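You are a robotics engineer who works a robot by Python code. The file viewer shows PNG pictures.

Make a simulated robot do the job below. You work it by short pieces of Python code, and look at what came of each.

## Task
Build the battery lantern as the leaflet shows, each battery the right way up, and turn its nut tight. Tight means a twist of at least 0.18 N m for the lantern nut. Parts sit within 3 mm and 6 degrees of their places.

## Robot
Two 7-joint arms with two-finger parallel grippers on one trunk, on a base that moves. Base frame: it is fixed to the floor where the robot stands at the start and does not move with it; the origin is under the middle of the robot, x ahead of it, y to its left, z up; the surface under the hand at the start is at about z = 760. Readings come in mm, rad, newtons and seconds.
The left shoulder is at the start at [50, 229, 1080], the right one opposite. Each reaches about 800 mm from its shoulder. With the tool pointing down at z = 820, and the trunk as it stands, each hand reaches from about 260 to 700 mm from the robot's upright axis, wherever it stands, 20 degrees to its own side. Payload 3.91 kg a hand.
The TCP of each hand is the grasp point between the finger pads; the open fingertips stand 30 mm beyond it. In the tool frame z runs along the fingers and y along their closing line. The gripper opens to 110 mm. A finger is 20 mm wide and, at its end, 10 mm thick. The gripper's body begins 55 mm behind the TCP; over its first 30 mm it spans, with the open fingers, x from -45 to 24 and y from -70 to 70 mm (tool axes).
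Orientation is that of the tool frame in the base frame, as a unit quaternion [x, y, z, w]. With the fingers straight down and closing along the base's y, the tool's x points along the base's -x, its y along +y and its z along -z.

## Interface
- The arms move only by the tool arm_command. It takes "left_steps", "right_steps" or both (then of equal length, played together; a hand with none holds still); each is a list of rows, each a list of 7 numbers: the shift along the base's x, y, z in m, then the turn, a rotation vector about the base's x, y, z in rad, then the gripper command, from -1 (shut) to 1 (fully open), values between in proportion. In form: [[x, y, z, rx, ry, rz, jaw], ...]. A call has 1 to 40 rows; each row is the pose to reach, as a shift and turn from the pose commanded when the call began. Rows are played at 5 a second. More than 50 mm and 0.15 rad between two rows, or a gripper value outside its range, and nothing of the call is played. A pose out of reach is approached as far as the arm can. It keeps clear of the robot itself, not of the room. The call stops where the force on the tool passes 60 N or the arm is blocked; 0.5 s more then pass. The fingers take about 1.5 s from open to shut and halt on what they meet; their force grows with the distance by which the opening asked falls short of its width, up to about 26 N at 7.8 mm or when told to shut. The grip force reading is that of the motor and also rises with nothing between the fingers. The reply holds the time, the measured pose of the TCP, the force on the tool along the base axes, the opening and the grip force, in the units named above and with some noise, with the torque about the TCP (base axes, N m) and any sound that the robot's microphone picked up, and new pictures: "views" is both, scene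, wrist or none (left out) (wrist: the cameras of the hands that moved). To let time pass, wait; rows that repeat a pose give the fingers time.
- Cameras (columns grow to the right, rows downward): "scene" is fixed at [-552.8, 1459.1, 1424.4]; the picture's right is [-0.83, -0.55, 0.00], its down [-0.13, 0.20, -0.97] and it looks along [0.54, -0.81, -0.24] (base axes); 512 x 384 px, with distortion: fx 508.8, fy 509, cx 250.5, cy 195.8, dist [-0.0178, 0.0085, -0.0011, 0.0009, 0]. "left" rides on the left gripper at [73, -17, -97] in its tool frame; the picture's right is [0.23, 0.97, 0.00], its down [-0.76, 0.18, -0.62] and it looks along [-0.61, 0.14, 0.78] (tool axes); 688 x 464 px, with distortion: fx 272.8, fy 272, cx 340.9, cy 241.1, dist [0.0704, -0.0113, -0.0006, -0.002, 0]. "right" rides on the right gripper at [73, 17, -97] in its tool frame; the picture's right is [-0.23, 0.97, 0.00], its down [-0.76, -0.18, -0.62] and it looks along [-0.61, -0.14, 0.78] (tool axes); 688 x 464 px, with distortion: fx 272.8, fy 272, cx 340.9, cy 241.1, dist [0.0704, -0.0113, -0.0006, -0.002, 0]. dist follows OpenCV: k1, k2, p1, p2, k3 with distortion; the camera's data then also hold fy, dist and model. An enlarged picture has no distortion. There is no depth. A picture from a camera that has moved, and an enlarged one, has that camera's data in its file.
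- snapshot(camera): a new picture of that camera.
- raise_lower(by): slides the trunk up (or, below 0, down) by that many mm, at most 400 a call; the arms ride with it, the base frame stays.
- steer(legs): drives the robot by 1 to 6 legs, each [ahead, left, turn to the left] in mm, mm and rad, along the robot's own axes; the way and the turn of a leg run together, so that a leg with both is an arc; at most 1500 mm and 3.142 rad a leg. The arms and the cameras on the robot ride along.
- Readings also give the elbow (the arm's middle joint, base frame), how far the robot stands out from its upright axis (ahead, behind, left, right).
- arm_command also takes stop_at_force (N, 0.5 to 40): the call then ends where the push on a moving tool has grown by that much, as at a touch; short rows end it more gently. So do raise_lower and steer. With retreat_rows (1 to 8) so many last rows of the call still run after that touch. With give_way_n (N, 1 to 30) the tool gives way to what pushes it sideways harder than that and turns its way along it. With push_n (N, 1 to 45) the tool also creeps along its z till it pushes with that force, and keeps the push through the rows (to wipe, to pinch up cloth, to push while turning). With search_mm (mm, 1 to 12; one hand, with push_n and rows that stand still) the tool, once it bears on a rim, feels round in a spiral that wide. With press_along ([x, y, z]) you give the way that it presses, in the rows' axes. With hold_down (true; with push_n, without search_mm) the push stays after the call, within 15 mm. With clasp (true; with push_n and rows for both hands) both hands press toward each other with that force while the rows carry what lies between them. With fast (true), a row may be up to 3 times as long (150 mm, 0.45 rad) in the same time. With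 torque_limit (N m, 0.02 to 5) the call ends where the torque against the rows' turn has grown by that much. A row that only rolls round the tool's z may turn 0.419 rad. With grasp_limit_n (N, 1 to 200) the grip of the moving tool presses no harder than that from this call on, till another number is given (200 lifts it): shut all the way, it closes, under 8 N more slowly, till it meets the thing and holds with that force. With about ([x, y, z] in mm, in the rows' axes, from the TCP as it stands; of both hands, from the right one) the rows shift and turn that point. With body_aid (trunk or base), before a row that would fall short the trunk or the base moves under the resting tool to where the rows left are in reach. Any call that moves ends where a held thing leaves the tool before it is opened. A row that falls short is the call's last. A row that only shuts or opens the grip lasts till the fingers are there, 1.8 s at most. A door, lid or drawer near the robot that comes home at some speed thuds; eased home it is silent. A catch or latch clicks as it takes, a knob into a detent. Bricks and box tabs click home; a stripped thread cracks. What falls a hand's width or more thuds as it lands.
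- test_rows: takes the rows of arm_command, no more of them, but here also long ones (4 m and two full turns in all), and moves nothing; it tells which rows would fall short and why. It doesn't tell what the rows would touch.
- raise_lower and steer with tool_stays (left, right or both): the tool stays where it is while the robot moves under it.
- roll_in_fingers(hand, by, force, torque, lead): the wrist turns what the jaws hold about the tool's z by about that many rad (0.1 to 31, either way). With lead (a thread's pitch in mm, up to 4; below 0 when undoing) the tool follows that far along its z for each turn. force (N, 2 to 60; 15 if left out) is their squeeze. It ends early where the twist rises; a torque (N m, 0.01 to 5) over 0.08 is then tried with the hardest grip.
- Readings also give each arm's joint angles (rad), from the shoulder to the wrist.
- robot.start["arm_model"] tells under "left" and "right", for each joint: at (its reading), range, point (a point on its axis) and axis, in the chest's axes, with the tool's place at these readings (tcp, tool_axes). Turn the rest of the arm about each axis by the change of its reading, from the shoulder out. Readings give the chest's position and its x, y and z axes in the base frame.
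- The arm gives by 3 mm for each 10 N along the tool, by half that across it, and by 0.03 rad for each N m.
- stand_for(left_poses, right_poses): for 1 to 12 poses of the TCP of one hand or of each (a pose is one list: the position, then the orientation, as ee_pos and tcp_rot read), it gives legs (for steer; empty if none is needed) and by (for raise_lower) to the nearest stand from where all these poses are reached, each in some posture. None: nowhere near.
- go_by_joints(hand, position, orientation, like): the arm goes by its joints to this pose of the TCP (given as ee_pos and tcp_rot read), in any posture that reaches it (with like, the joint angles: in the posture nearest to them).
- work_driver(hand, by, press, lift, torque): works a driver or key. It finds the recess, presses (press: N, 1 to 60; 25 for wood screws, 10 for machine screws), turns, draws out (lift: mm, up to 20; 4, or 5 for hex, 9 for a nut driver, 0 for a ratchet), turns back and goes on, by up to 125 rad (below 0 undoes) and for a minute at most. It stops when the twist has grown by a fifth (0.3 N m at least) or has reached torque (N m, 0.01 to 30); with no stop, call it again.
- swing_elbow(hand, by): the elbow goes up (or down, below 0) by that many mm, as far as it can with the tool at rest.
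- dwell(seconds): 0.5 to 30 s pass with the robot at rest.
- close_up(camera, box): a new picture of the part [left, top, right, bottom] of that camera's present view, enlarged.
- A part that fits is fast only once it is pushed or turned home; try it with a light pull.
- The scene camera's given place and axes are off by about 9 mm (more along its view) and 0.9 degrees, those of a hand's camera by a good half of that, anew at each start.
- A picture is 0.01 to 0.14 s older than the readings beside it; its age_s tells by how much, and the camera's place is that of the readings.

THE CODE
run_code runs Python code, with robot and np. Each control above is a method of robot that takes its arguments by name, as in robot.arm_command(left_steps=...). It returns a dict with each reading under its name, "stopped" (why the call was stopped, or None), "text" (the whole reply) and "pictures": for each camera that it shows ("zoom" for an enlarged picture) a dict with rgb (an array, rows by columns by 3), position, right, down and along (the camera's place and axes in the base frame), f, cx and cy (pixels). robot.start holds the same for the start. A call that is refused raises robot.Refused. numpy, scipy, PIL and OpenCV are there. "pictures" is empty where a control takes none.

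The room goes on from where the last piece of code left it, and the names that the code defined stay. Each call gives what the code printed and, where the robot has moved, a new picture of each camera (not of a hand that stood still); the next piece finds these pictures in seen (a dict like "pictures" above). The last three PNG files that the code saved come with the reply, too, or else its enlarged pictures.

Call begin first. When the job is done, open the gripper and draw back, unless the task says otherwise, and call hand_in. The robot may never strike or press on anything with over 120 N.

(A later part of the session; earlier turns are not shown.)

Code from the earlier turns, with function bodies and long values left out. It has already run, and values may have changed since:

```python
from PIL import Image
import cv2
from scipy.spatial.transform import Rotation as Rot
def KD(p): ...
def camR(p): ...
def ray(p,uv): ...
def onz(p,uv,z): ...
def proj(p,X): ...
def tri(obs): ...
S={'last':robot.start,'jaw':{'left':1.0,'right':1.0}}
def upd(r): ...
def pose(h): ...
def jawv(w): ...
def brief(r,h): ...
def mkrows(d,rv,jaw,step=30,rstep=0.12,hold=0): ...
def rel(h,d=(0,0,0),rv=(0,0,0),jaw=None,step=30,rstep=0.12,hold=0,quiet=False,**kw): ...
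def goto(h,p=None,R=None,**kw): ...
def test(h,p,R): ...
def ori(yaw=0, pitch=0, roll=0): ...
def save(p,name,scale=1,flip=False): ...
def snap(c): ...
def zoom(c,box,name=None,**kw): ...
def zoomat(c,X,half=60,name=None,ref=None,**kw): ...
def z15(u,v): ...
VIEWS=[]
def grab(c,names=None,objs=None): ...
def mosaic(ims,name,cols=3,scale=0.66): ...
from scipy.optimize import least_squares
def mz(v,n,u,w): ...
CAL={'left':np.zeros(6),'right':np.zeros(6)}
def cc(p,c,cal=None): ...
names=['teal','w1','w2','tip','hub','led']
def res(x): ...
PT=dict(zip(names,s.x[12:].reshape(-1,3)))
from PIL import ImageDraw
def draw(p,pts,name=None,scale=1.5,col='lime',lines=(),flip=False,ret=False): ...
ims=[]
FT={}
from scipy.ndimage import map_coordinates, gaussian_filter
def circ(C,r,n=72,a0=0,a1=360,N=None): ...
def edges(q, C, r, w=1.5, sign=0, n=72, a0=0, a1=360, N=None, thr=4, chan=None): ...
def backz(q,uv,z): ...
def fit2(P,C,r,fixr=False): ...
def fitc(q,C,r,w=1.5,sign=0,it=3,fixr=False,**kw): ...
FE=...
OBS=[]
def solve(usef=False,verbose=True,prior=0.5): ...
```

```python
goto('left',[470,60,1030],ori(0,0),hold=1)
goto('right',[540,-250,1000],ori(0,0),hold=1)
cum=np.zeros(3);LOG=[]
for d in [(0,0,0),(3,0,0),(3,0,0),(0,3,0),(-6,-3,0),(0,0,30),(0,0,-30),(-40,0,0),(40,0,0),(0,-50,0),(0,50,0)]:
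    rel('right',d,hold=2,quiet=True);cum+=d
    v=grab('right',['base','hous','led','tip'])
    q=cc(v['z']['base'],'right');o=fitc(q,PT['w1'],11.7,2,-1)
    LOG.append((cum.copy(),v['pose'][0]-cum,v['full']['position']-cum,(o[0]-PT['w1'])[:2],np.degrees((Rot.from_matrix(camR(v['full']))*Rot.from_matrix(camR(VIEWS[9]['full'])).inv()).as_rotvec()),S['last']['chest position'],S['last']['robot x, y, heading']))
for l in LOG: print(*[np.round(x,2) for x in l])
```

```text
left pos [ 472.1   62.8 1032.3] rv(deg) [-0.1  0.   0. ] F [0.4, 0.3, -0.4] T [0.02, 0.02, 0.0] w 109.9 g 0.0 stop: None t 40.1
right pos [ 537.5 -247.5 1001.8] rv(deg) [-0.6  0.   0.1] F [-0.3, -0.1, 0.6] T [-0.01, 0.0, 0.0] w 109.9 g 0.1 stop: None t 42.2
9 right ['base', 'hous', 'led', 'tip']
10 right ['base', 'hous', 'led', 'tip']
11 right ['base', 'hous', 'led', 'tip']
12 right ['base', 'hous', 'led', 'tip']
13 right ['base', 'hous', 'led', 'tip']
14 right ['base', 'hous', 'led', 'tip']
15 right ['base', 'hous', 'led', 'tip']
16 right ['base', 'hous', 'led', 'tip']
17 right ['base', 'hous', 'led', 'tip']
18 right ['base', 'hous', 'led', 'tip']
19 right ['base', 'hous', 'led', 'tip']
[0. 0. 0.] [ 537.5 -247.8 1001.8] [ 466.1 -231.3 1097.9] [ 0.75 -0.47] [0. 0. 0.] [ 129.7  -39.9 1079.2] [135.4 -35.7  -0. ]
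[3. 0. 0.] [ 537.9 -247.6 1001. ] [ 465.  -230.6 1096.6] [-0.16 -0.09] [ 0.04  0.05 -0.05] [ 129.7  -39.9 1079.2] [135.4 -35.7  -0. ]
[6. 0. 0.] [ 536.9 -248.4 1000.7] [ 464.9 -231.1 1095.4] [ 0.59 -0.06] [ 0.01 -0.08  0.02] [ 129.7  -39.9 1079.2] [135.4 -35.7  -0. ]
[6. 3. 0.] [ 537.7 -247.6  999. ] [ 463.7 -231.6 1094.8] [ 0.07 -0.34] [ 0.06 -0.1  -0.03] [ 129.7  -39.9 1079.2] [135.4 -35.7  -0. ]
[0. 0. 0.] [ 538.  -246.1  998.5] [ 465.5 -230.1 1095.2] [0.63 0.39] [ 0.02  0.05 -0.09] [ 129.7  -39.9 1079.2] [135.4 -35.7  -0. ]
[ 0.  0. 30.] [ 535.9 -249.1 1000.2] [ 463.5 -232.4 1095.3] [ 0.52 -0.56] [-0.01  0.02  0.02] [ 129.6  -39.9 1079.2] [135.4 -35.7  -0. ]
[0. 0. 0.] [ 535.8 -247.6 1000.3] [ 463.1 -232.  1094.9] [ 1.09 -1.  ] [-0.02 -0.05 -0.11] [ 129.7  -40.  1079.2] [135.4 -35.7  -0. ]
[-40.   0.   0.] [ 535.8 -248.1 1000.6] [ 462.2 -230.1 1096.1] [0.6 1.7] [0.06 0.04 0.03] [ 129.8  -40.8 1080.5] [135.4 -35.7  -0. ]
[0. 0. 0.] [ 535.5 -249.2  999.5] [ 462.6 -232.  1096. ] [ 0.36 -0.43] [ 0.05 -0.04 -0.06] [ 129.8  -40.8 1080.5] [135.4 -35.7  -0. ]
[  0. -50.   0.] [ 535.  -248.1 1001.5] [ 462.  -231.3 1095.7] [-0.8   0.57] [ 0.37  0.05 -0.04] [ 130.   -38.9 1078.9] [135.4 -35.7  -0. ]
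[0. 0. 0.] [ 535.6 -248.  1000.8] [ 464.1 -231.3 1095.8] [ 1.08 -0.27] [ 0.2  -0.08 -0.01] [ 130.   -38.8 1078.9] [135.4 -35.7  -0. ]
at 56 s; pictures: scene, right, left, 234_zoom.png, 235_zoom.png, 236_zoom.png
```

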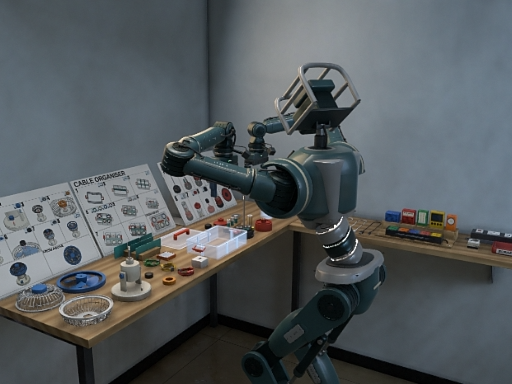

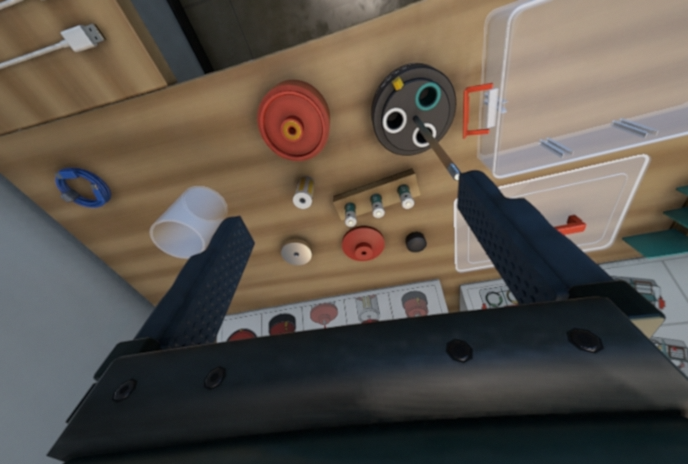

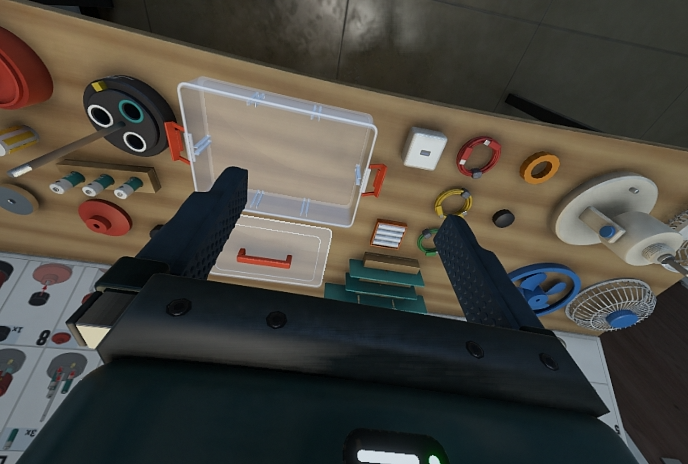

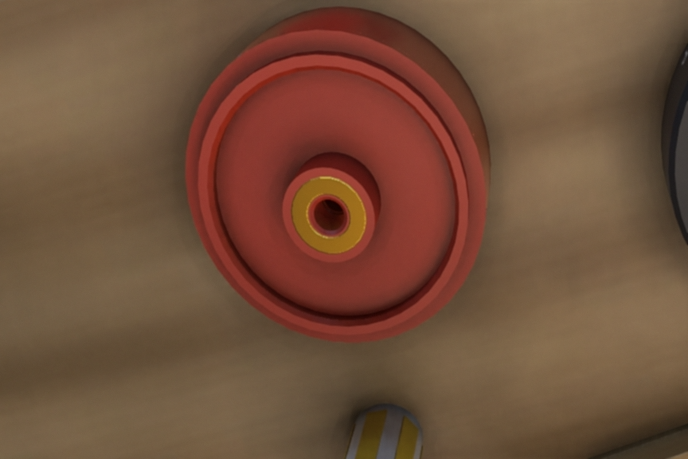

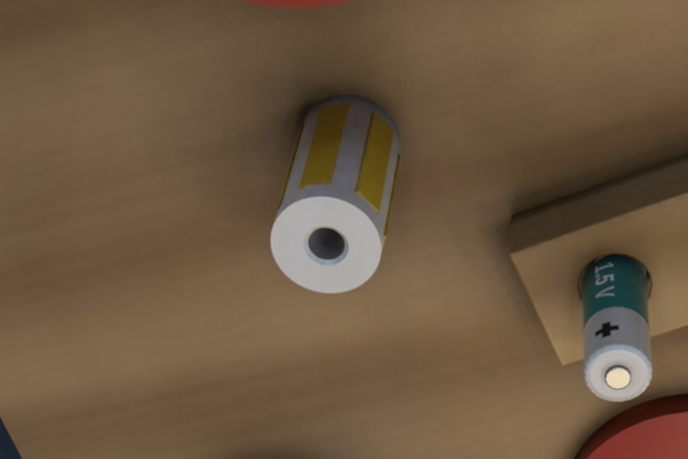

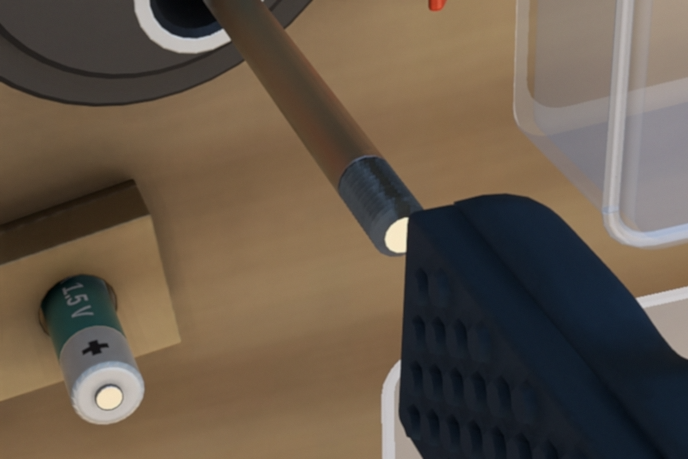

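```python
for i,v in enumerate(VIEWS[9:],9):
    for f,(zn,r0,sg,ch) in FE.items():
        if zn not in v['z']: continue
        q=cc(v['z'][zn],v['cam']); o=fitc(q,PT[f],r0,2.0 if r0>3 else 1.0,sg,chan=ch)
        if o and o[2]>0.6: OBS.append((i,zn,f,proj(q,o[0])[0]))
def solve2():
    vs=sorted(set(o[0] for o in OBS));nv=len(vs);nf=len(names)
    def res(x):
        cal={'right':x[:6],'left':x[6:12]};X=x[12:12+3*nf].reshape(-1,3);D=x[12+3*nf:].reshape(-1,6);o=[]
        for v,n,f,uv in OBS:
            p=VIEWS[v]['z'][n];c=VIEWS[v]['cam'];x6=cal[c]+D[vs.index(v)]
            R=camR(p);Y=Rot.from_rotvec(x6[3:]).inv().apply((X[names.index(f)]-p['position'])@R-x6[:3])
            o+=list((Y[:2]/Y[2]*p['f']+[p['cx'],p['cy']]-uv)*Y[2]/p['f']/0.06)
        o+=list(x[:12]/np.array([3,3,3,.007,.007,.007]*2))+list((D/np.array([.6,.6,.6,.001,.001,.001])).ravel())
        return np.array(o)
    s=least_squares(res,np.r_[CAL['right'],CAL['left'],np.array([PT[n] for n in names]).ravel(),np.zeros(6*nv)],x_scale='jac')
    cov=np.linalg.inv(s.jac.T@s.jac);sd=np.sqrt(np.diag(cov))
    print(s.x[:6],sd[:6]);print(s.x[6:12],sd[6:12]);print(s.x[12:12+3*nf].reshape(-1,3),sd[12:15]);print('rms',s.fun[:2*len(OBS)].std()*0.06)
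    D=s.x[12+3*nf:].reshape(-1,6);print('view sd',D.std(0)*[1,1,1,1000,1000,1000])
    CAL['right']=s.x[:6].copy();CAL['left']=s.x[6:12].copy()
    for n,X in zip(names,s.x[12:12+3*nf].reshape(-1,3)):PT[n]=X
    for v,d in zip(vs,D):VIEWS[v]['d']=d
solve2()
def vq(i,n): 
    v=VIEWS[i]; return cc(v['z'][n] if n!='full' else v['full'],v['cam'],CAL[v['cam']]+v.get('d',0))
mosaic([vq(i,'batt') for i in [0,1,2,3,4,8]],'a.png')
mosaic([vq(i,n) for n in ['refl','cap','nut'] for i in [0,1,3]],'b.png')
mosaic([vq(i,'globe') for i in [0,1,2,4,6]],'c.png')
```

```text
[-2.82  -3.822  1.493  0.003  0.002 -0.009] [0.517 0.899 1.519 0.001 0.002 0.002]
[-5.248 -1.288 -7.698 -0.007 -0.002 -0.008] [0.656 0.99  1.546 0.001 0.002 0.002]
[[ 534.894 -167.754  798.741]
 [ 548.968 -200.251  798.711]
 [ 570.072 -171.873  798.733]
 [ 551.447 -179.897  931.191]
 [ 533.772 -302.593  806.224]
 [ 612.668 -317.264  806.498]] [0.487 0.477 1.472]
rms 0.019203061294726098
view sd [0.393 0.459 0.487 0.678 0.522 0.776]
at 56 s; pictures: a.png, b.png, c.png
```

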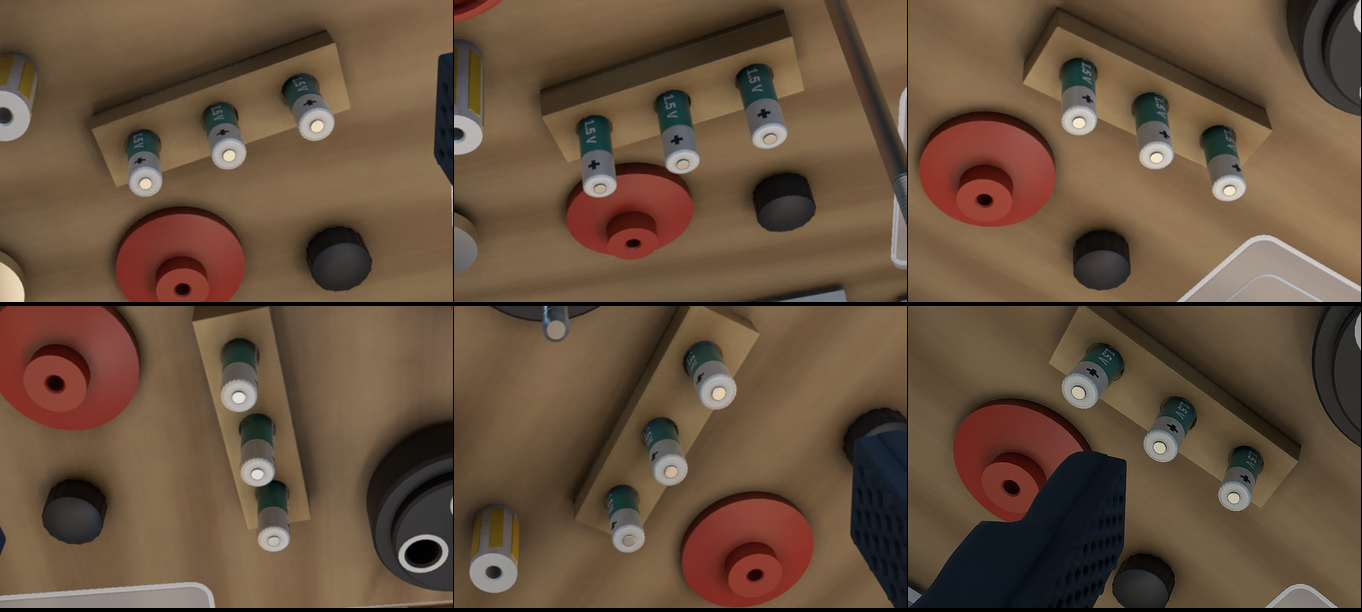

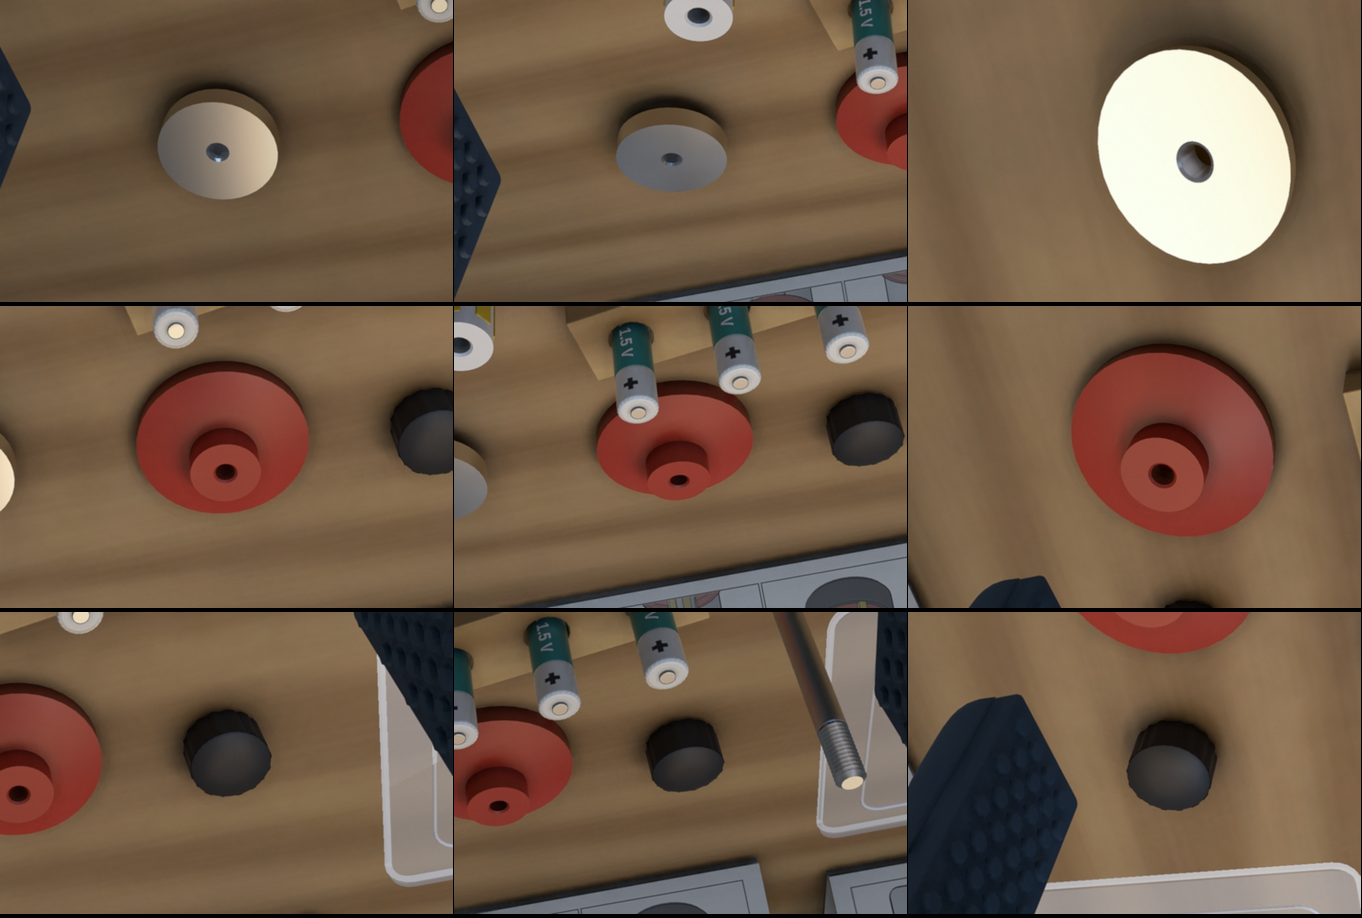

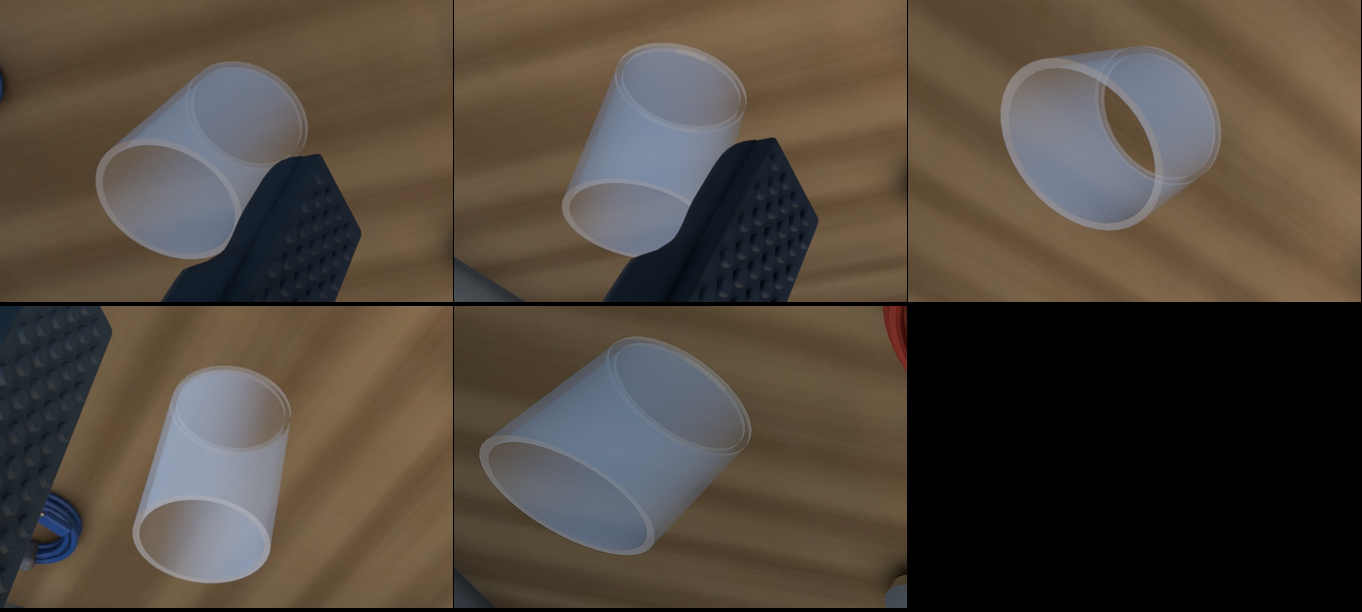

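```python
def mq(i,n,u,w,W0=454,H0=306):
    p=vq(i,n);H,W=p['rgb'].shape[:2];s=min(W0/W,H0/H);return p,((u%W0+0.5)/s-0.5,(w%H0+0.5)/s-0.5)
def T(n,L): 
    X,e=tri([mq(i,n,u,w) for i,u,w in L]);return X,e
for k,(n,L) in dict(
 b0=('batt',[(0,145,183),(1,599,188),(2,1078,122),(3,238,397),(4,628,540),(8,1078,392)]),
 b1=('batt',[(0,228,155),(1,683,163),(2,1156,157),(3,257,474),(4,670,471),(8,1159,447)]),
 b2=('batt',[(0,316,126),(1,770,139),(2,1229,190),(3,273,541),(4,718,393),(8,1233,497)]),
 cap=('batt',[(0,182,289),(1,633,243),(2,984,199),(3,55,383),(4,754,575),(8,1011,488)]),
 refl=('refl',[(0,217,152),(1,671,158),(3,1194,161)]),
 nut=('nut',[(0,228,766),(1,687,768),(3,1170,776)]),
 globe=('globe',[(0,168,200),(2,1082,144),(4,202,539),(6,566,495)]),
 globeb=('globe',[(0,247,114),(1,681,88),(2,1160,115),(4,231,409),(6,680,396)]),
 hc1=('batt',[(0,92,127),(1,543,116),(2,1030,63)]),
 hc2=('batt',[(0,336,45),(1,792,37),(2,1270,130),(3,310,519),(4,759,331),(8,1300,461)]),
 ).items():
    X,e=T(n,L);print(k,X,e);PT[k]=X
def fitmv(zn,C,r,vs,sign=0,w=1.5,chan=None,fixz=False,**kw):
    C=np.array(C,float)
    for it in range(3):
        E=[(vq(i,zn),) for i in vs if zn in VIEWS[i]['z']];E=[(q,edges(q,C,r,w if it==0 else 0.7,sign,chan=chan,**kw)) for q, in E];E=[(q,e) for q,e in E if len(e)>3]
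        f=lambda x:np.concatenate([np.linalg.norm(backz(q,e,C[2] if fixz else x[2])[:,:2]-x[:2],axis=1)-x[3] for q,e in E])
        s=least_squares(f,np.r_[C,r],loss='cauchy',f_scale=0.1);C=s.x[:3];r=s.x[3]
    return C.round(2),round(r,2),np.mean(np.abs(s.fun)<0.2).round(2),len(s.fun)
al=range(9)
print('refl',fitmv('refl',PT['refl'],24,[0,1,2,3,4,8],thr=2))
print('cap hub',fitmv('cap',PT['cap'],13,[0,1,2,3,4],thr=1))
print('globe top',fitmv('globe',PT['globe'],31,[0,1,2,4,6],thr=1.5,w=2.5))
print('globe bot',fitmv('globe',PT['globeb'],31,[0,1,2,4,6],thr=1.5,w=2.5))
for b in ['b0','b1','b2']: print(b,fitmv('batt',PT[b]-[0,0,1.8],6.9,[0,1,2,3,4,8],thr=4,w=1,sign=-1))
```

```text
b0 [ 650.85  -266.251  813.581] [0.14, 0.22, 0.17, 0.25, 0.38, 0.21]
b1 [ 645.231 -230.802  813.519] [0.32, 0.27, 0.12, 0.28, 0.33, 0.32]
b2 [ 639.734 -195.552  813.757] [0.22, 0.3, 0.05, 0.26, 0.36, 0.26]
cap [ 727.621 -261.21   785.664] [0.12, 0.2, 0.36, 0.05, 0.31, 0.54]
refl [ 714.939 -362.991  778.114] [0.22, 0.24, 0.25]
nut [ 737.045 -183.235  776.393] [0.81, 0.57, 0.43]
globe [ 615.029 -465.237  837.861] [0.3, 0.77, 0.72, 0.9]
globeb [ 614.389 -463.808  759.956] [0.56, 0.52, 0.52, 0.73, 0.54]
hc1 [ 648.533 -286.88   772.654] [8.13, 3.92, 11.89]
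hc2 [ 627.48  -177.285  776.203] [4.16, 3.24, 4.69, 5.87, 22.93, 5.74]
refl (array([ 714.69, -362.65,  778.9 ]), np.float64(22.86), np.float64(0.93), 432)
cap hub (array([ 727.74, -261.16,  786.63]), np.float64(12.93), np.float64(0.91), 352)
globe top (array([ 615.14, -462.92,  840.34]), np.float64(28.86), np.float64(0.94), 316)
globe bot (array([ 615.1 , -462.93,  760.66]), np.float64(28.85), np.float64(0.91), 318)
b0 (array([ 650.75, -266.04,  812.66]), np.float64(7.0), np.float64(0.89), 422)
b1 (array([ 645.15, -230.65,  812.7 ]), np.float64(7.0), np.float64(0.9), 425)
b2 (array([ 639.62, -195.23,  812.6 ]), np.float64(6.97), np.float64(0.92), 424)
at 56 s; pictures: none, as the robot has not moved
```

```python
BC=(PT['teal']+PT['w1']+PT['w2'])/3;print('base centre',BC,[ (np.linalg.norm((PT[k]-BC)[:2]).round(2),np.degrees(np.arctan2(*(PT[k]-BC)[1::-1])).round(1)) for k in ['teal','w1','w2']])
H=PT['hub']
def cyl(C,specs,col='lime'): return [(circ([C[0],C[1],z],r,73,0,359.9),col) for r,z in specs]
vs=[0,1,3,4,5,6,7,8]
for r,z in [(32,798.7),(33,797.5),(41,790.5),(42,789.5)]: print('base',r,z,fitmv('base',[BC[0],BC[1],z],r,vs,thr=1,w=1))
for r,z in [(12,806),(38,793),(33,797),(30,797),(3.6,806),(4.5,806)]: print('hous',r,z,fitmv('hous',[H[0],H[1],z],r,[0,1,2,3,4,5,6],thr=1,w=1.4 if r>5 else 0.6))
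for r,z in [(33,768),(3.6,786),(4.5,786.6)]: print('cap',r,z,fitmv('cap',[727.7,-261.2,z],r,[0,1,2,3,4],thr=1,w=2 if r>5 else .6))
print('hole',fitmv('base',PT['w1'],8.7,vs,thr=3,w=1,sign=1))
print('ledhole',fitmv('led',PT['led'],4.3,[0,1,2,3,4],thr=1,w=0.6))
draw(vq(1,'base'),[],'a.png',lines=cyl(BC,[(32,798.7),(42,789.5),(42,760.6),(3,798.7)]))
draw(vq(3,'hous'),[],'b.png',lines=cyl(H,[(12,806.2),(38,793),(38,760.6),(33,797),(30,797)]))
```

```text
base centre [ 551.312 -179.96   798.728] [(np.float64(20.46), np.float64(143.4)), (np.float64(20.43), np.float64(-96.6)), (np.float64(20.43), np.float64(23.3))]
base 32 798.7 (array([ 551.38, -179.99,  798.35]), np.float64(31.82), np.float64(0.92), 517)
base 33 797.5 (array([ 551.11, -179.96,  796.26]), np.float64(33.01), np.float64(0.54), 400)
base 41 790.5 (array([ 551.61, -180.01,  790.97]), np.float64(40.55), np.float64(0.61), 440)
base 42 789.5 (array([ 551.36, -180.  ,  788.5 ]), np.float64(41.74), np.float64(0.96), 526)
hous 12 806 (array([ 533.78, -302.72,  806.3 ]), np.float64(10.95), np.float64(1.0), 504)
hous 38 793 (array([ 533.78, -302.72,  792.38]), np.float64(36.99), np.float64(0.99), 489)
hous 33 797 (array([ 533.78, -302.72,  797.37]), np.float64(32.82), np.float64(0.96), 460)
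hous 30 797 (array([ 533.78, -302.73,  797.34]), np.float64(30.59), np.float64(1.0), 504)
hous 3.6 806 (array([ 533.81, -302.7 ,  805.45]), np.float64(3.66), np.float64(0.96), 467)
hous 4.5 806 (array([ 533.71, -303.15,  806.51]), np.float64(4.67), np.float64(0.55), 394)
cap 33 768 (array([ 727.74, -261.15,  768.63]), np.float64(32.79), np.float64(0.9), 348)
cap 3.6 786 (array([ 727.75, -261.13,  785.78]), np.float64(3.63), np.float64(0.87), 342)
cap 4.5 786.6 (array([ 727.79, -261.12,  786.77]), np.float64(4.3), np.float64(0.84), 300)
hole (array([ 548.97, -200.24,  798.72]), np.float64(8.82), np.float64(1.0), 562)
ledhole (array([ 612.75, -316.98,  806.75]), np.float64(4.09), np.float64(0.65), 255)
at 56 s; pictures: a.png, b.png
```

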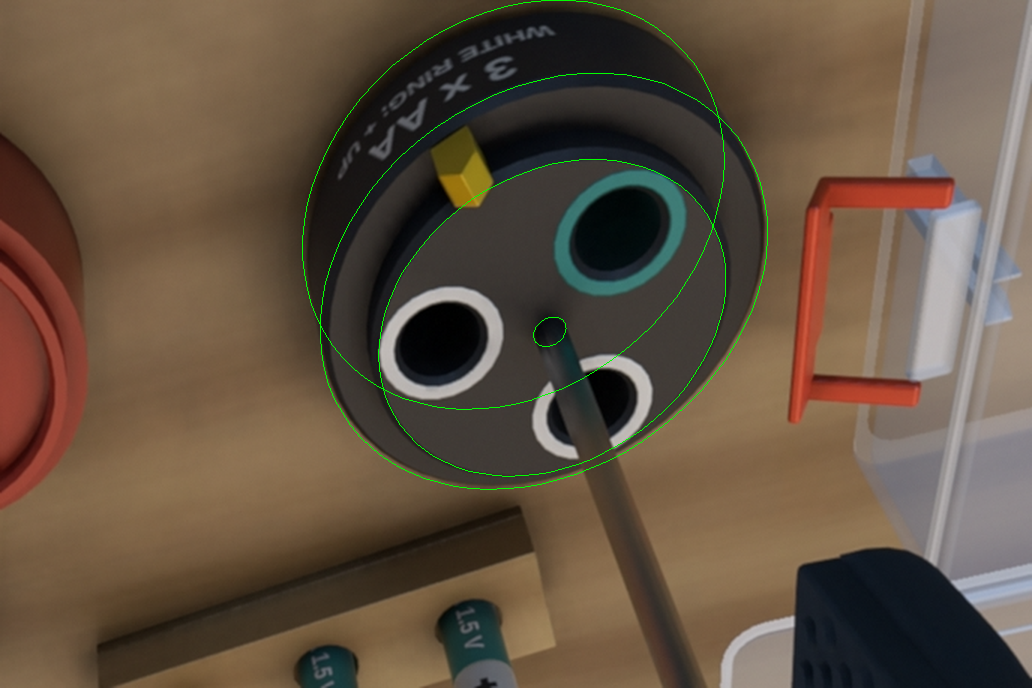

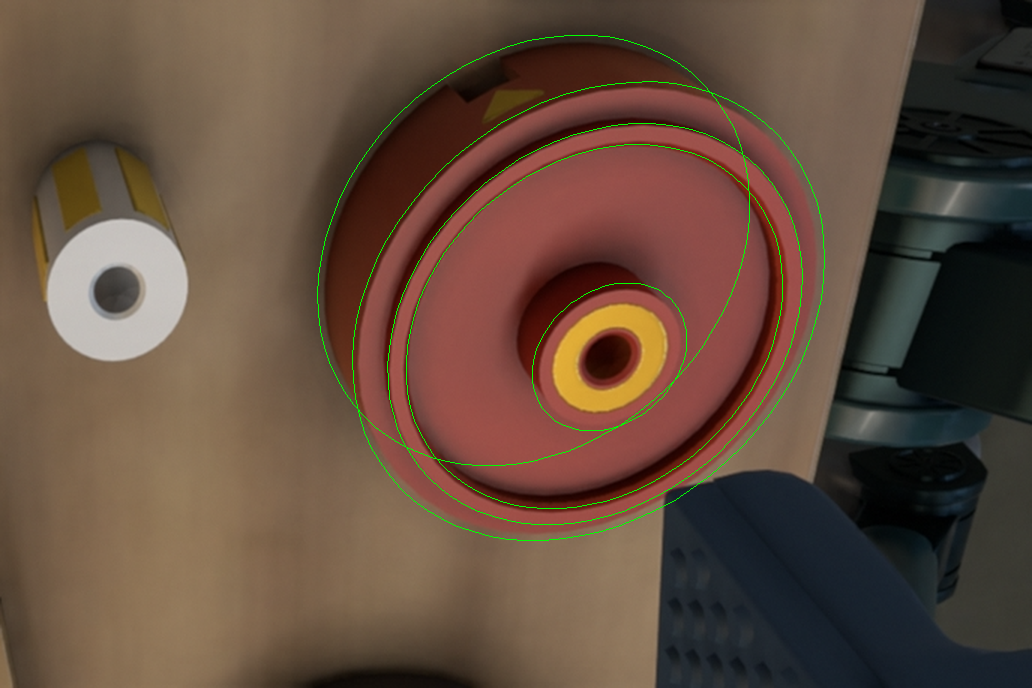

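```python
BC=np.array([551.35,-180.0,760.6]);ZT=760.6
MNT={'right':np.array([73,17,-97.]),'left':np.array([73,-17,-97.])}
CR={}
for c in ['right','left']:
    CR[c]=Rot.from_matrix(np.array([(v['pose'][1].inv()*Rot.from_matrix(camR(v['full']))).as_matrix() for v in VIEWS if v['cam']==c])).mean()
    print(c,np.mean([v['pose'][1].inv().apply(v['full']['position']-v['pose'][0]) for v in VIEWS if v['cam']==c],0),CR[c].as_matrix().T.ravel())
def tcp_from(p,c):
    R=Rot.from_matrix(camR(p))*CR[c].inv(); return np.array(p['position'])-R.apply(MNT[c]),R
def cpose(c):
    return tcp_from(snap(c),c)
def go(h,p=None,R=None,fix=1,tol=0.8,**kw):
    # move using camera-derived tool pose
    for i in range(fix+1):
        p0,R0=cpose(h)
        if p is None: p=p0
        if R is None: R=R0
        d=np.array(p,float)-p0;rv=(R*R0.inv()).as_rotvec()
        if i and np.linalg.norm(d)<tol and np.linalg.norm(rv)<0.004: break
        kw.setdefault('hold',1)
        r=rel(h,d,rv,quiet=True,**kw)
        if r['stopped']: break
    p0,R0=cpose(h);print(h,'at',p0.round(1),'err',(p0-p).round(1),np.degrees((R0*R.inv()).as_rotvec()).round(2),'F',r[h+'_wrist_force'],'w',r[h+'_grip_width'],'elbow',r[h+'_elbow'])
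    return r
def samples(q,C,R,model):
    o=R.inv().apply(np.array(q['position'])-C);Ps=[];Ts=[];Sg=[]
    phi=np.arctan2(o[1],o[0]);dh=np.hypot(o[0],o[1])
    for m in model:
        if m[0]=='c':   # ('c',r,z,mode,(cx,cy))
            r,z,mode=m[1:4];off=m[4] if len(m)>4 else (0,0);n=int(np.clip(r*4,24,90))
            t=np.linspace(0,2*np.pi,n,endpoint=False)
            if mode!='all' and dh>r:
                k=np.cos(t-phi)>r/dh; t=t[k] if mode=='near' else t[~k]
            Ps.append(np.c_[r*np.cos(t)+off[0],r*np.sin(t)+off[1],z+0*t]);Ts.append(np.c_[-np.sin(t),np.cos(t),0*t])
        elif m[0]=='s' and dh>m[1]:
            r,z0,z1=m[1:4];a=np.arccos(r/dh);z=np.linspace(z0,z1,int(np.clip(abs(z1-z0),6,40)))
            for t in (phi+a,phi-a):
                Ps.append(np.c_[r*np.cos(t)+0*z,r*np.sin(t)+0*z,z]);Ts.append(np.tile([0,0,1.],(len(z),1)))
    return np.vstack(Ps),np.vstack(Ts)
def pinh(q,X):
    Y=(X-np.array(q['position']))@camR(q);return Y[:,:2]/Y[:,2:]*q['f']+[q['cx'],q['cy']],Y[:,2]
def findedges(q,C,R,model,w,thr):
    if '_g' not in q: q['_g']=gaussian_filter(q['rgb'].astype(float),(1.1,1.1,0))
    G=q['_g'];Hh,W=G.shape[:2];P,Tn=samples(q,C,R,model)
    uv,dep=pinh(q,C+R.apply(P));uv2,_=pinh(q,C+R.apply(P+0.01*Tn));t=uv2-uv;t/=np.linalg.norm(t,axis=1)[:,None];n=np.c_[-t[:,1],t[:,0]]
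    out=[]
    for i in range(len(P)):
        L=max(2.5,w*q['f']/dep[i]);s=np.arange(-L,L+.01,0.5);pts=uv[i]+np.outer(s,n[i])
        if pts.min()<2 or pts[:,0].max()>W-3 or pts[:,1].max()>Hh-3: continue
        V=np.stack([map_coordinates(G[...,k],[pts[:,1],pts[:,0]],order=1) for k in range(3)],1)
        g=np.linalg.norm(np.gradient(V,axis=0)*2,axis=1)/1.7;k=int(np.argmax(g))
        if k==0 or k==len(s)-1 or g[k]<thr: continue
        den=g[k-1]-2*g[k]+g[k+1];dk=0.5*(g[k-1]-g[k+1])/den if den<0 else 0
        out.append(np.r_[P[i],uv[i]+(s[k]+0.5*dk)*n[i],n[i]])
    return np.array(out).reshape(-1,7),len(P)
def fitm(qs,C,R,model,sig=(3,3,3,.03,.03,1e-5),ws=(2.5,1.5,0.8,0.5),thr=2,tag=''):
    C0=np.array(C,float);R0=R;x=np.zeros(6);sig=np.array(sig)
    mods=model if isinstance(model[0],list) else [model]*len(qs)
    for w in ws:
        C=C0+x[:3];R=Rot.from_rotvec(x[3:])*R0
        E=[findedges(q,C,R,m,w,thr) for q,m in zip(qs,mods)]
        def rs(x):
            C=C0+x[:3];R=Rot.from_rotvec(x[3:])*R0;o=[]
            for q,(e,_) in zip(qs,E):
                if not len(e): o.append(np.zeros(0));continue
                uv,dep=pinh(q,C+R.apply(e[:,:3]));o.append(((uv-e[:,3:5])*e[:,5:7]).sum(1)*dep/q['f'])
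            return o
        fs=max(0.08,w/6)
        def f(x):
            r=np.concatenate(rs(x));return np.r_[np.sign(r)*fs*np.sqrt(np.log1p((r/fs)**2))/0.3,x/sig]
        x=least_squares(f,x,x_scale=sig).x
    r=rs(x);C=C0+x[:3];R=Rot.from_rotvec(x[3:])*R0
    if tag is not None: print(tag,'C',C.round(2),'d',x[:3].round(2),'axis',np.degrees(R.apply([0,0,1])).round(1),'inl',['%d/%d'%((np.abs(a)<0.15).sum(),e[1]) for a,e in zip(r,E)])
    return C,R
I3=Rot.identity()
def pol(r,a): return (r*np.cos(np.radians(a)),r*np.sin(np.radians(a)))
M_BASE=[('c',r,38.13,'all',pol(20.45,a)) for a in (143.4,-96.6,23.4) for r in (11.62,8.82)]+[('c',31.82,37.75,'all')]
M_BAT=[('s',7.0,2,48),('c',7.0,0.6,'near')]
def over(q,items,scale=1):
    im=Image.fromarray(q['rgb']).resize((int(q['rgb'].shape[1]*scale),int(q['rgb'].shape[0]*scale)),Image.LANCZOS);d=ImageDraw.Draw(im)
    for C,R,m,col in items:
        P,_=samples(q,np.array(C,float),R,m)
        for u,v in (proj(q,C+R.apply(P))+.5)*scale-.5: d.ellipse([u-1,v-1,u+1,v+1],fill=col)
    return np.array(im)
def zq(c,X,rad,full=None):
    full=full or snap(c);q=cc(full,c);Y=(np.array(X,float)-q['position'])@camR(q);u,v=proj(q,X)[0]
    hv=np.clip(rad*273/Y[2]*1.1,38,230);hu=hv*688/464;u=np.clip(u,hu,688-hu);v=np.clip(v,hv,464-hv)
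    return cc(zoom(c,[u-hu,v-hv,u+hu,v+hv]),c)
for i in [0,1,3,6]: fitm([vq(i,'base')],BC,I3,M_BASE,sig=(3,3,3,1e-5,1e-5,1e-5))
for nm,p,R in [('pick down',[650,-280,826],ori(85,35)),('w1 down',[549,-212,832],ori(83,35)),('w1 up',[549,-212,832],ori(-96,-30)),('w2 up',[580,-168,832],ori(15,-28)),('pick up',[655,-229,828],ori(9,-28))]:
    print(nm);test('right',p,R)
print('teal');test('left',[526,-161,832],ori(-37,35))
ims=[]
for c in ['right','left']:
    rel(c,jaw=jawv(14),hold=1)
    full=snap(c);p0,R0=tcp_from(full,c);q=zq(c,p0+R0.apply([0,0,15]),24,full);w=S['last'][c+'_grip_width']/2
    Ls=[(p0+R0.apply(np.array([[-10,w,-10],[-10,w,30],[10,w,30],[10,w,-10]])*[1,sg,1]),'lime') for sg in (1,-1)]
    ims.append(draw(q,[],scale=1,lines=Ls,ret=True));FT[c,0]=(q,p0,R0,w)
mosaic(ims,'a.png',cols=2,scale=1)
```

```text
right [ 72.478  16.307 -95.73 ] [-0.229  0.973 -0.001 -0.761 -0.179 -0.624 -0.607 -0.142  0.782]
left [ 73.404 -16.734 -95.62 ] [ 0.227  0.974  0.001 -0.761  0.178 -0.624 -0.608  0.141  0.782]
 C [ 551.35 -179.92  760.37] d [ 0.    0.08 -0.23] axis [-0.   0.  57.3] inl ['249/333']
 C [ 551.61 -179.88  760.16] d [ 0.26  0.12 -0.44] axis [ 0.  -0.  57.3] inl ['278/333']
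 C [ 551.18 -179.52  760.04] d [-0.17  0.48 -0.56] axis [ 0.  -0.  57.3] inl ['267/333']
 C [ 551.62 -179.95  760.17] d [ 0.27  0.05 -0.43] axis [ 0.  -0.  57.3] inl ['240/333']
pick down
right hand would fall short: row 12 (row 12: joint 1, 5 at its end (1 is at the shoulder); short by 4.0 mm and 0.017 rad; another posture of the arm reaches the last pose; with body_aid the robot looks for a place from which the rows are in reach)
w1 down
every row is in reach
w1 up
every row is in reach
w2 up
right hand would fall short: row 3, 4, 5 (row 3: joint 1, 2 at its end (1 is at the shoulder); short by 15.0 mm and 0.035 rad; another posture of the arm reaches the last pose; with body_aid the robot looks for a place from which the rows are in reach)
pick up
right hand would fall short: row 4, 5, 6 (row 4: joint 1, 2 at its end (1 is at the shoulder); short by 32.0 mm and 0.07 rad; another posture of the arm reaches the last pose; with body_aid the robot looks for a place from which the rows are in reach)
teal
every row is in reach
right pos [ 535.6 -248.1 1000.8] rv(deg) [-0.2  0.   0. ] F [0.4, 0.0, -0.1] T [-0.01, 0.04, 0.02] w 13.8 g 0.1 stop: None t 58.1
left pos [ 472.1   63.  1032.1] rv(deg) [0.  0.  0.2] F [0.1, -0.4, 0.5] T [0.02, -0.03, 0.03] w 13.9 g 0.1 stop: None t 59.9
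at 60 s; pictures: scene, right, left, a.png
```

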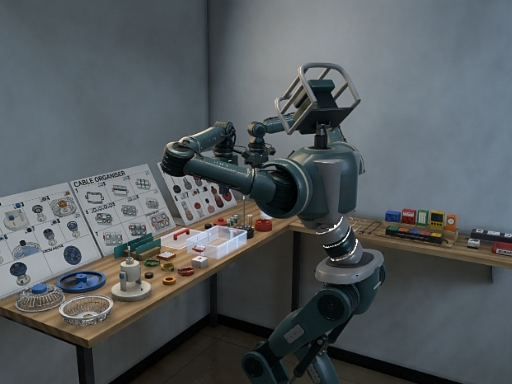

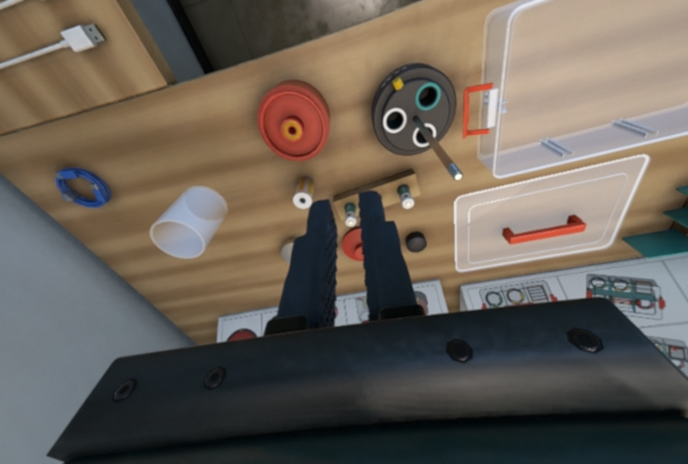

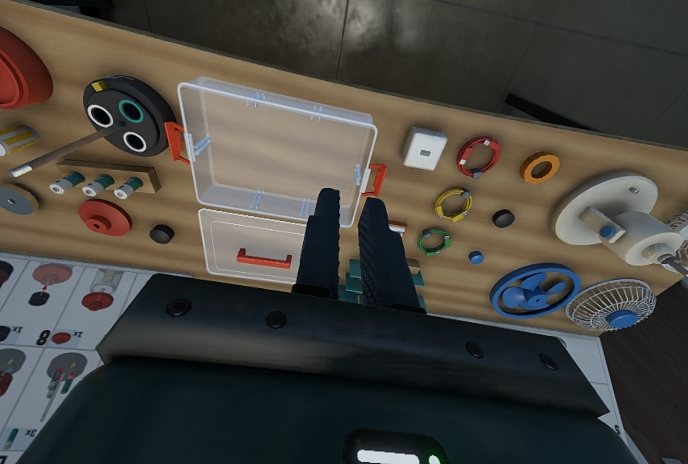

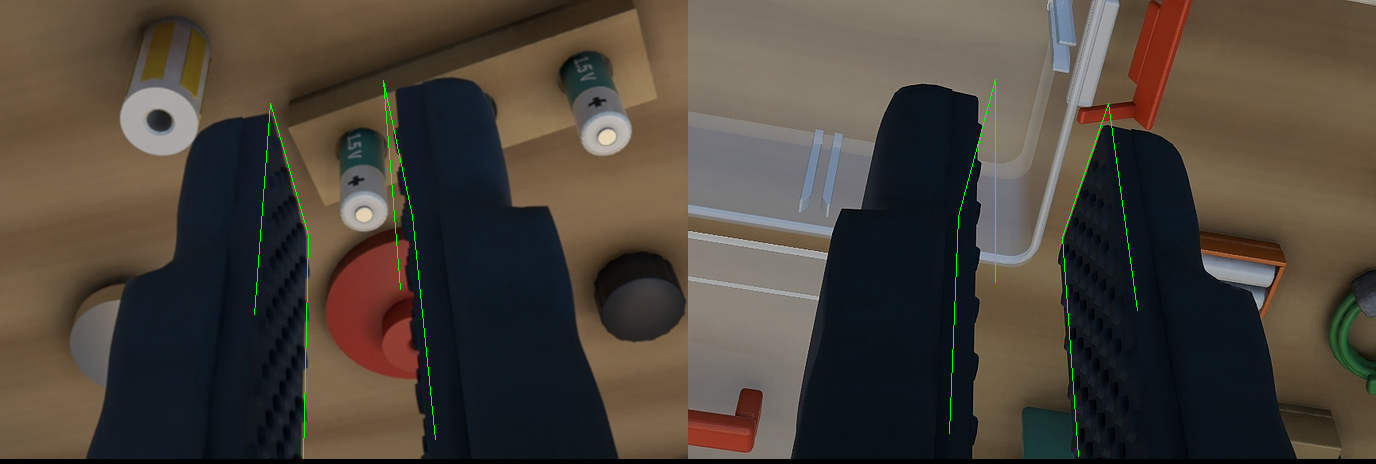

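```python
MNT={'right':np.array([72.6,16.4,-95.8]),'left':np.array([72.8,-16.3,-95.7])}
AM=robot.start['arm_model']
def fk(h,qj):
    m=AM[h];R=np.eye(3);t=np.zeros(3);pts=[]
    for i in range(7):
        a=np.array(m['axis'][i]);a=a/np.linalg.norm(a);p=np.array(m['point'][i]);pts.append(R@p+t)
        Ri=Rot.from_rotvec(a*(qj[i]-m['at'][i])).as_matrix();t=t+R@(p-Ri@p);R=R@Ri
    return R@np.array(m['tcp'])+t,R@np.array(m['tool_axes']).T,np.array(pts)
def ik(h,p,R,q0=None,dz=0,dxy=(0,0)):
    ch=np.array(S['last']['chest position'])+[dxy[0],dxy[1],dz];rg=np.array(AM[h]['range'])
    q0=np.array(S['last'][h+'_joint angles'] if q0 is None else q0);q0=np.clip(q0,rg[:,0]+.01,rg[:,1]-.01)
    def f(q):
        t,M,_=fk(h,q);mg=np.minimum(q-rg[:,0],rg[:,1]-q)
        return np.r_[(t+ch-p),200*(Rot.from_matrix(M)*R.inv()).as_rotvec(),3*np.exp(-mg/0.25)]
    s=least_squares(f,q0,bounds=(rg[:,0],rg[:,1]));q=s.x;mg=np.minimum(q-rg[:,0],rg[:,1]-q)
    return q,np.linalg.norm(s.fun[:6]),mg.min(),int(mg.argmin())+1,fk(h,q)[2]+ch
def show(h,p,R,nm='',dzs=(0,80,160),**kw):
    for dz in dzs:
        q,e,m,j,P=ik(h,np.array(p,float),R,dz=dz,**kw);print(nm,'dz',dz,'err %.1f margin %.2f j%d'%(e,m,j),q.round(2),'elbow',P[3].round(0))
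for nm,p,R in [('pick down85',[650,-280,826],ori(85,35)),('pick down60',[650,-280,826],ori(60,35)),('w1 down',[549,-212,832],ori(83,35)),('w2 up',[580,-168,832],ori(15,-28)),('w2 up hi',[580,-168,900],ori(15,-28)),('pick up',[655,-229,828],ori(9,-28)),('pick up-50',[655,-229,828],ori(-50,-28)),('cap',[728,-261,800],ori(0,0)),('refl',[715,-363,795],ori(0,0)),('nut',[737,-183,795],ori(0,0)),('top',[551,-180,1050],ori(0,0))]:
    show('right',p,R,nm)
show('left',[526,-161,832],ori(-37,35),'teal')
```

```text
pick down85 dz 0 err 3.8 margin 0.00 j1 [-1.15  2.42  0.53  1.46  2.86 -0.77 -1.63] elbow [ 406. -464. 1161.]
pick down85 dz 80 err 37.0 margin 0.00 j1 [-1.15  2.57  0.26  1.54  0.2   0.55  1.09] elbow [ 428. -432. 1248.]
pick down85 dz 160 err 97.3 margin 0.00 j1 [-1.15  2.57  0.19  1.65  0.37  0.36  0.9 ] elbow [ 427. -434. 1327.]
pick down60 dz 0 err 0.1 margin 0.06 j1 [-1.1   2.33  0.53  1.67  2.6  -0.43 -1.05] elbow [ 384. -486. 1164.]
pick down60 dz 80 err 18.4 margin 0.00 j1 [-1.15  2.57  0.24  1.63  0.55  0.29  1.12] elbow [ 428. -433. 1248.]
pick down60 dz 160 err 85.1 margin 0.00 j1 [-1.15  2.57  0.18  1.73  0.95  0.2   0.7 ] elbow [ 427. -434. 1327.]
w1 down dz 0 err 0.1 margin 0.13 j1 [-1.02  2.32  0.52  1.97  2.5  -0.45 -1.19] elbow [ 375. -488. 1179.]
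w1 down dz 80 err 2.6 margin 0.00 j1 [-1.15  2.57  0.31  1.86  0.29  0.28  1.04] elbow [ 428. -432. 1249.]
w1 down dz 160 err 71.0 margin 0.00 j1 [-1.15  2.57  0.22  1.93  0.67  0.19  0.62] elbow [ 428. -433. 1328.]
w2 up dz 0 err 76.8 margin 0.00 j1 [-1.15  2.57  0.86  1.73  2.17 -1.22  0.6 ] elbow [ 430. -424. 1176.]
w2 up dz 80 err 109.6 margin 0.00 j1 [-1.15  2.57  0.69  1.8   2.14 -0.95  0.57] elbow [ 430. -426. 1253.]
w2 up dz 160 err 153.4 margin 0.00 j1 [-1.15  2.57  0.54  1.86  2.09 -0.72  0.55] elbow [ 430. -428. 1331.]
w2 up hi dz 0 err 58.2 margin 0.00 j1 [-1.15  2.57  1.03  1.66  2.19 -1.45  0.63] elbow [ 430. -422. 1179.]
w2 up hi dz 80 err 81.0 margin 0.00 j1 [-1.15  2.57  0.84  1.74  2.17 -1.18  0.59] elbow [ 430. -424. 1256.]
w2 up hi dz 160 err 115.5 margin 0.00 j1 [-1.15  2.57  0.66  1.81  2.13 -0.91  0.56] elbow [ 430. -426. 1333.]
pick up dz 0 err 85.0 margin 0.00 j1 [-1.15  2.57  0.77  1.5   2.23 -1.23  0.44] elbow [ 430. -425. 1175.]
pick up dz 80 err 117.2 margin 0.00 j1 [-1.15  2.57  0.61  1.59  2.23 -0.96  0.43] elbow [ 430. -427. 1252.]
pick up dz 160 err 160.4 margin 0.00 j1 [-1.15  2.57  0.47  1.68  2.21 -0.73  0.42] elbow [ 429. -429. 1330.]
pick up-50 dz 0 err 42.9 margin 0.00 j1 [-1.15  2.57  0.63  1.42  2.63 -1.01  1.13] elbow [ 430. -427. 1173.]
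pick up-50 dz 80 err 81.3 margin 0.00 j1 [-1.15  2.57  0.48  1.55  2.68 -0.73  1.05] elbow [ 429. -429. 1250.]
pick up-50 dz 160 err 131.5 margin 0.00 j1 [-1.15  2.57  0.37  1.66  2.72 -0.52  0.98] elbow [ 429. -431. 1329.]
cap dz 0 err 68.3 margin 0.00 j1 [-1.15  2.57  0.66  1.47  2.05 -0.79  0.59] elbow [ 430. -426. 1173.]
cap dz 80 err 109.4 margin 0.00 j1 [-1.15  2.57  0.5   1.57  2.03 -0.55  0.62] elbow [ 429. -429. 1251.]
cap dz 160 err 162.2 margin 0.00 j1 [-1.15  2.57  0.38  1.64  1.98 -0.38  0.67] elbow [ 429. -430. 1329.]
refl dz 0 err 36.8 margin 0.00 j2 [-1.15  2.57  0.47  1.31  2.26 -0.82  0.29] elbow [ 429. -429. 1170.]
refl dz 80 err 80.8 margin 0.00 j1 [-1.15  2.57  0.32  1.45  2.26 -0.54  0.33] elbow [ 428. -431. 1249.]
refl dz 160 err 137.1 margin 0.00 j1 [-1.15  2.57  0.22  1.55  2.22 -0.35  0.38] elbow [ 428. -433. 1328.]
nut dz 0 err 106.6 margin 0.00 j1 [-1.15  2.57  0.74  1.58  1.95 -0.72  0.76] elbow [ 430. -425. 1174.]
nut dz 80 err 146.7 margin 0.00 j2 [-1.15  2.57  0.59  1.66  1.91 -0.52  0.79] elbow [ 430. -427. 1252.]
nut dz 160 err 197.5 margin 0.00 j1 [-1.15  2.57  0.48  1.71  1.86 -0.38  0.84] elbow [ 429. -429. 1330.]
top dz 0 err 0.1 margin 0.05 j2 [-0.92  2.51  1.26  1.79  2.1  -1.56  1.07] elbow [ 391. -435. 1233.]
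top dz 80 err 0.1 margin 0.05 j2 [-0.98  2.51  1.11  1.89  1.99 -1.35  1.11] elbow [ 403. -435. 1296.]
top dz 160 err 0.2 margin 0.01 j2 [-1.07  2.56  0.96  1.93  1.87 -1.15  1.15] elbow [ 421. -425. 1356.]
teal dz 0 err 0.0 margin 0.48 j2 [ 1.49  0.08 -1.8   1.86 -2.32  1.17 -1.79] elbow [ 489.  194. 1051.]
teal dz 80 err 0.0 margin 0.38 j5 [ 1.38  0.03 -1.96  1.75 -2.49  1.05 -1.71] elbow [ 484.  182. 1094.]
teal dz 160 err 0.1 margin 0.23 j5 [ 1.26 -0.03 -2.1   1.57 -2.63  0.92 -1.62] elbow [ 472.  164. 1135.]
at 60 s; pictures: none, as the robot has not moved
```

```python
rng=np.random.default_rng(0)
def multi(h,p,R,n=25,**kw):
    rg=np.array(AM[h]['range']);out=[]
    for i in range(n):
        q,e,m,j,P=ik(h,np.array(p,float),R,q0=rng.uniform(rg[:,0],rg[:,1]),**kw)
        if e<2 and not any(np.abs(q-o[0]).max()<0.3 for o in out): out.append((q,m,j,P[3]))
    for q,m,j,el in sorted(out,key=lambda o:-o[1]): print('  ',q.round(2),'margin %.2f j%d'%(m,j),el.round(0))
    return out
for nm,p,R in [('w2 up',[580,-168,832],ori(15,-28)),('nut',[737,-183,795],ori(0,0)),('top',[551,-180,1050],ori(0,0)),('w1 down',[549,-212,832],ori(83,35))]:
    print(nm);multi('right',p,R)
```

```text
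w2 up
   [ 1.7   0.33 -2.05  1.31  2.1  -1.59  0.59] margin 0.42 j6 [ 477. -352. 1108.]
   [ 1.68  0.34 -2.02  1.31 -1.06  1.6  -2.55] margin 0.40 j6 [ 477. -354. 1104.]
nut
   [ 1.49  0.27 -1.77  0.86  1.65 -1.35  0.59] margin 0.66 j6 [ 483. -330. 1049.]
   [ 1.47  0.27 -1.74  0.86 -1.51  1.36 -2.55] margin 0.45 j7 [ 482. -331. 1046.]
   [ 1.75 -0.4   2.55  0.86  0.76  1.08  2.99] margin 0.00 j2 [ 468. -157. 1115.]
   [ 1.05 -0.4   0.59  0.86  2.43  1.74  3.  ] margin 0.00 j2 [ 440. -157.  950.]
top
   [ 2.28  0.61 -1.96  1.79 -1.    1.52 -2.1 ] margin 0.49 j6 [ 385. -431. 1246.]
   [ 2.28  0.61 -1.95  1.79  2.13 -1.52  1.05] margin 0.49 j6 [ 386. -431. 1244.]
   [-0.92  2.51  1.26  1.79  2.1  -1.56  1.07] margin 0.05 j2 [ 391. -435. 1233.]
   [-0.92  2.51  1.26  1.79 -1.05  1.56 -2.07] margin 0.05 j2 [ 391. -435. 1233.]
w1 down
   [ 1.17  1.1  -1.39  1.97  1.72 -0.99 -0.72] margin 0.54 j4 [ 328. -535. 1020.]
   [ 1.43  1.1  -1.7   1.97 -1.32  0.87  2.39] margin 0.54 j4 [ 336. -535. 1054.]
   [-0.99  2.36  0.47  1.97 -0.54  0.42  1.86] margin 0.16 j1 [ 379. -480. 1188.]
at 60 s; pictures: none, as the robot has not moved
```

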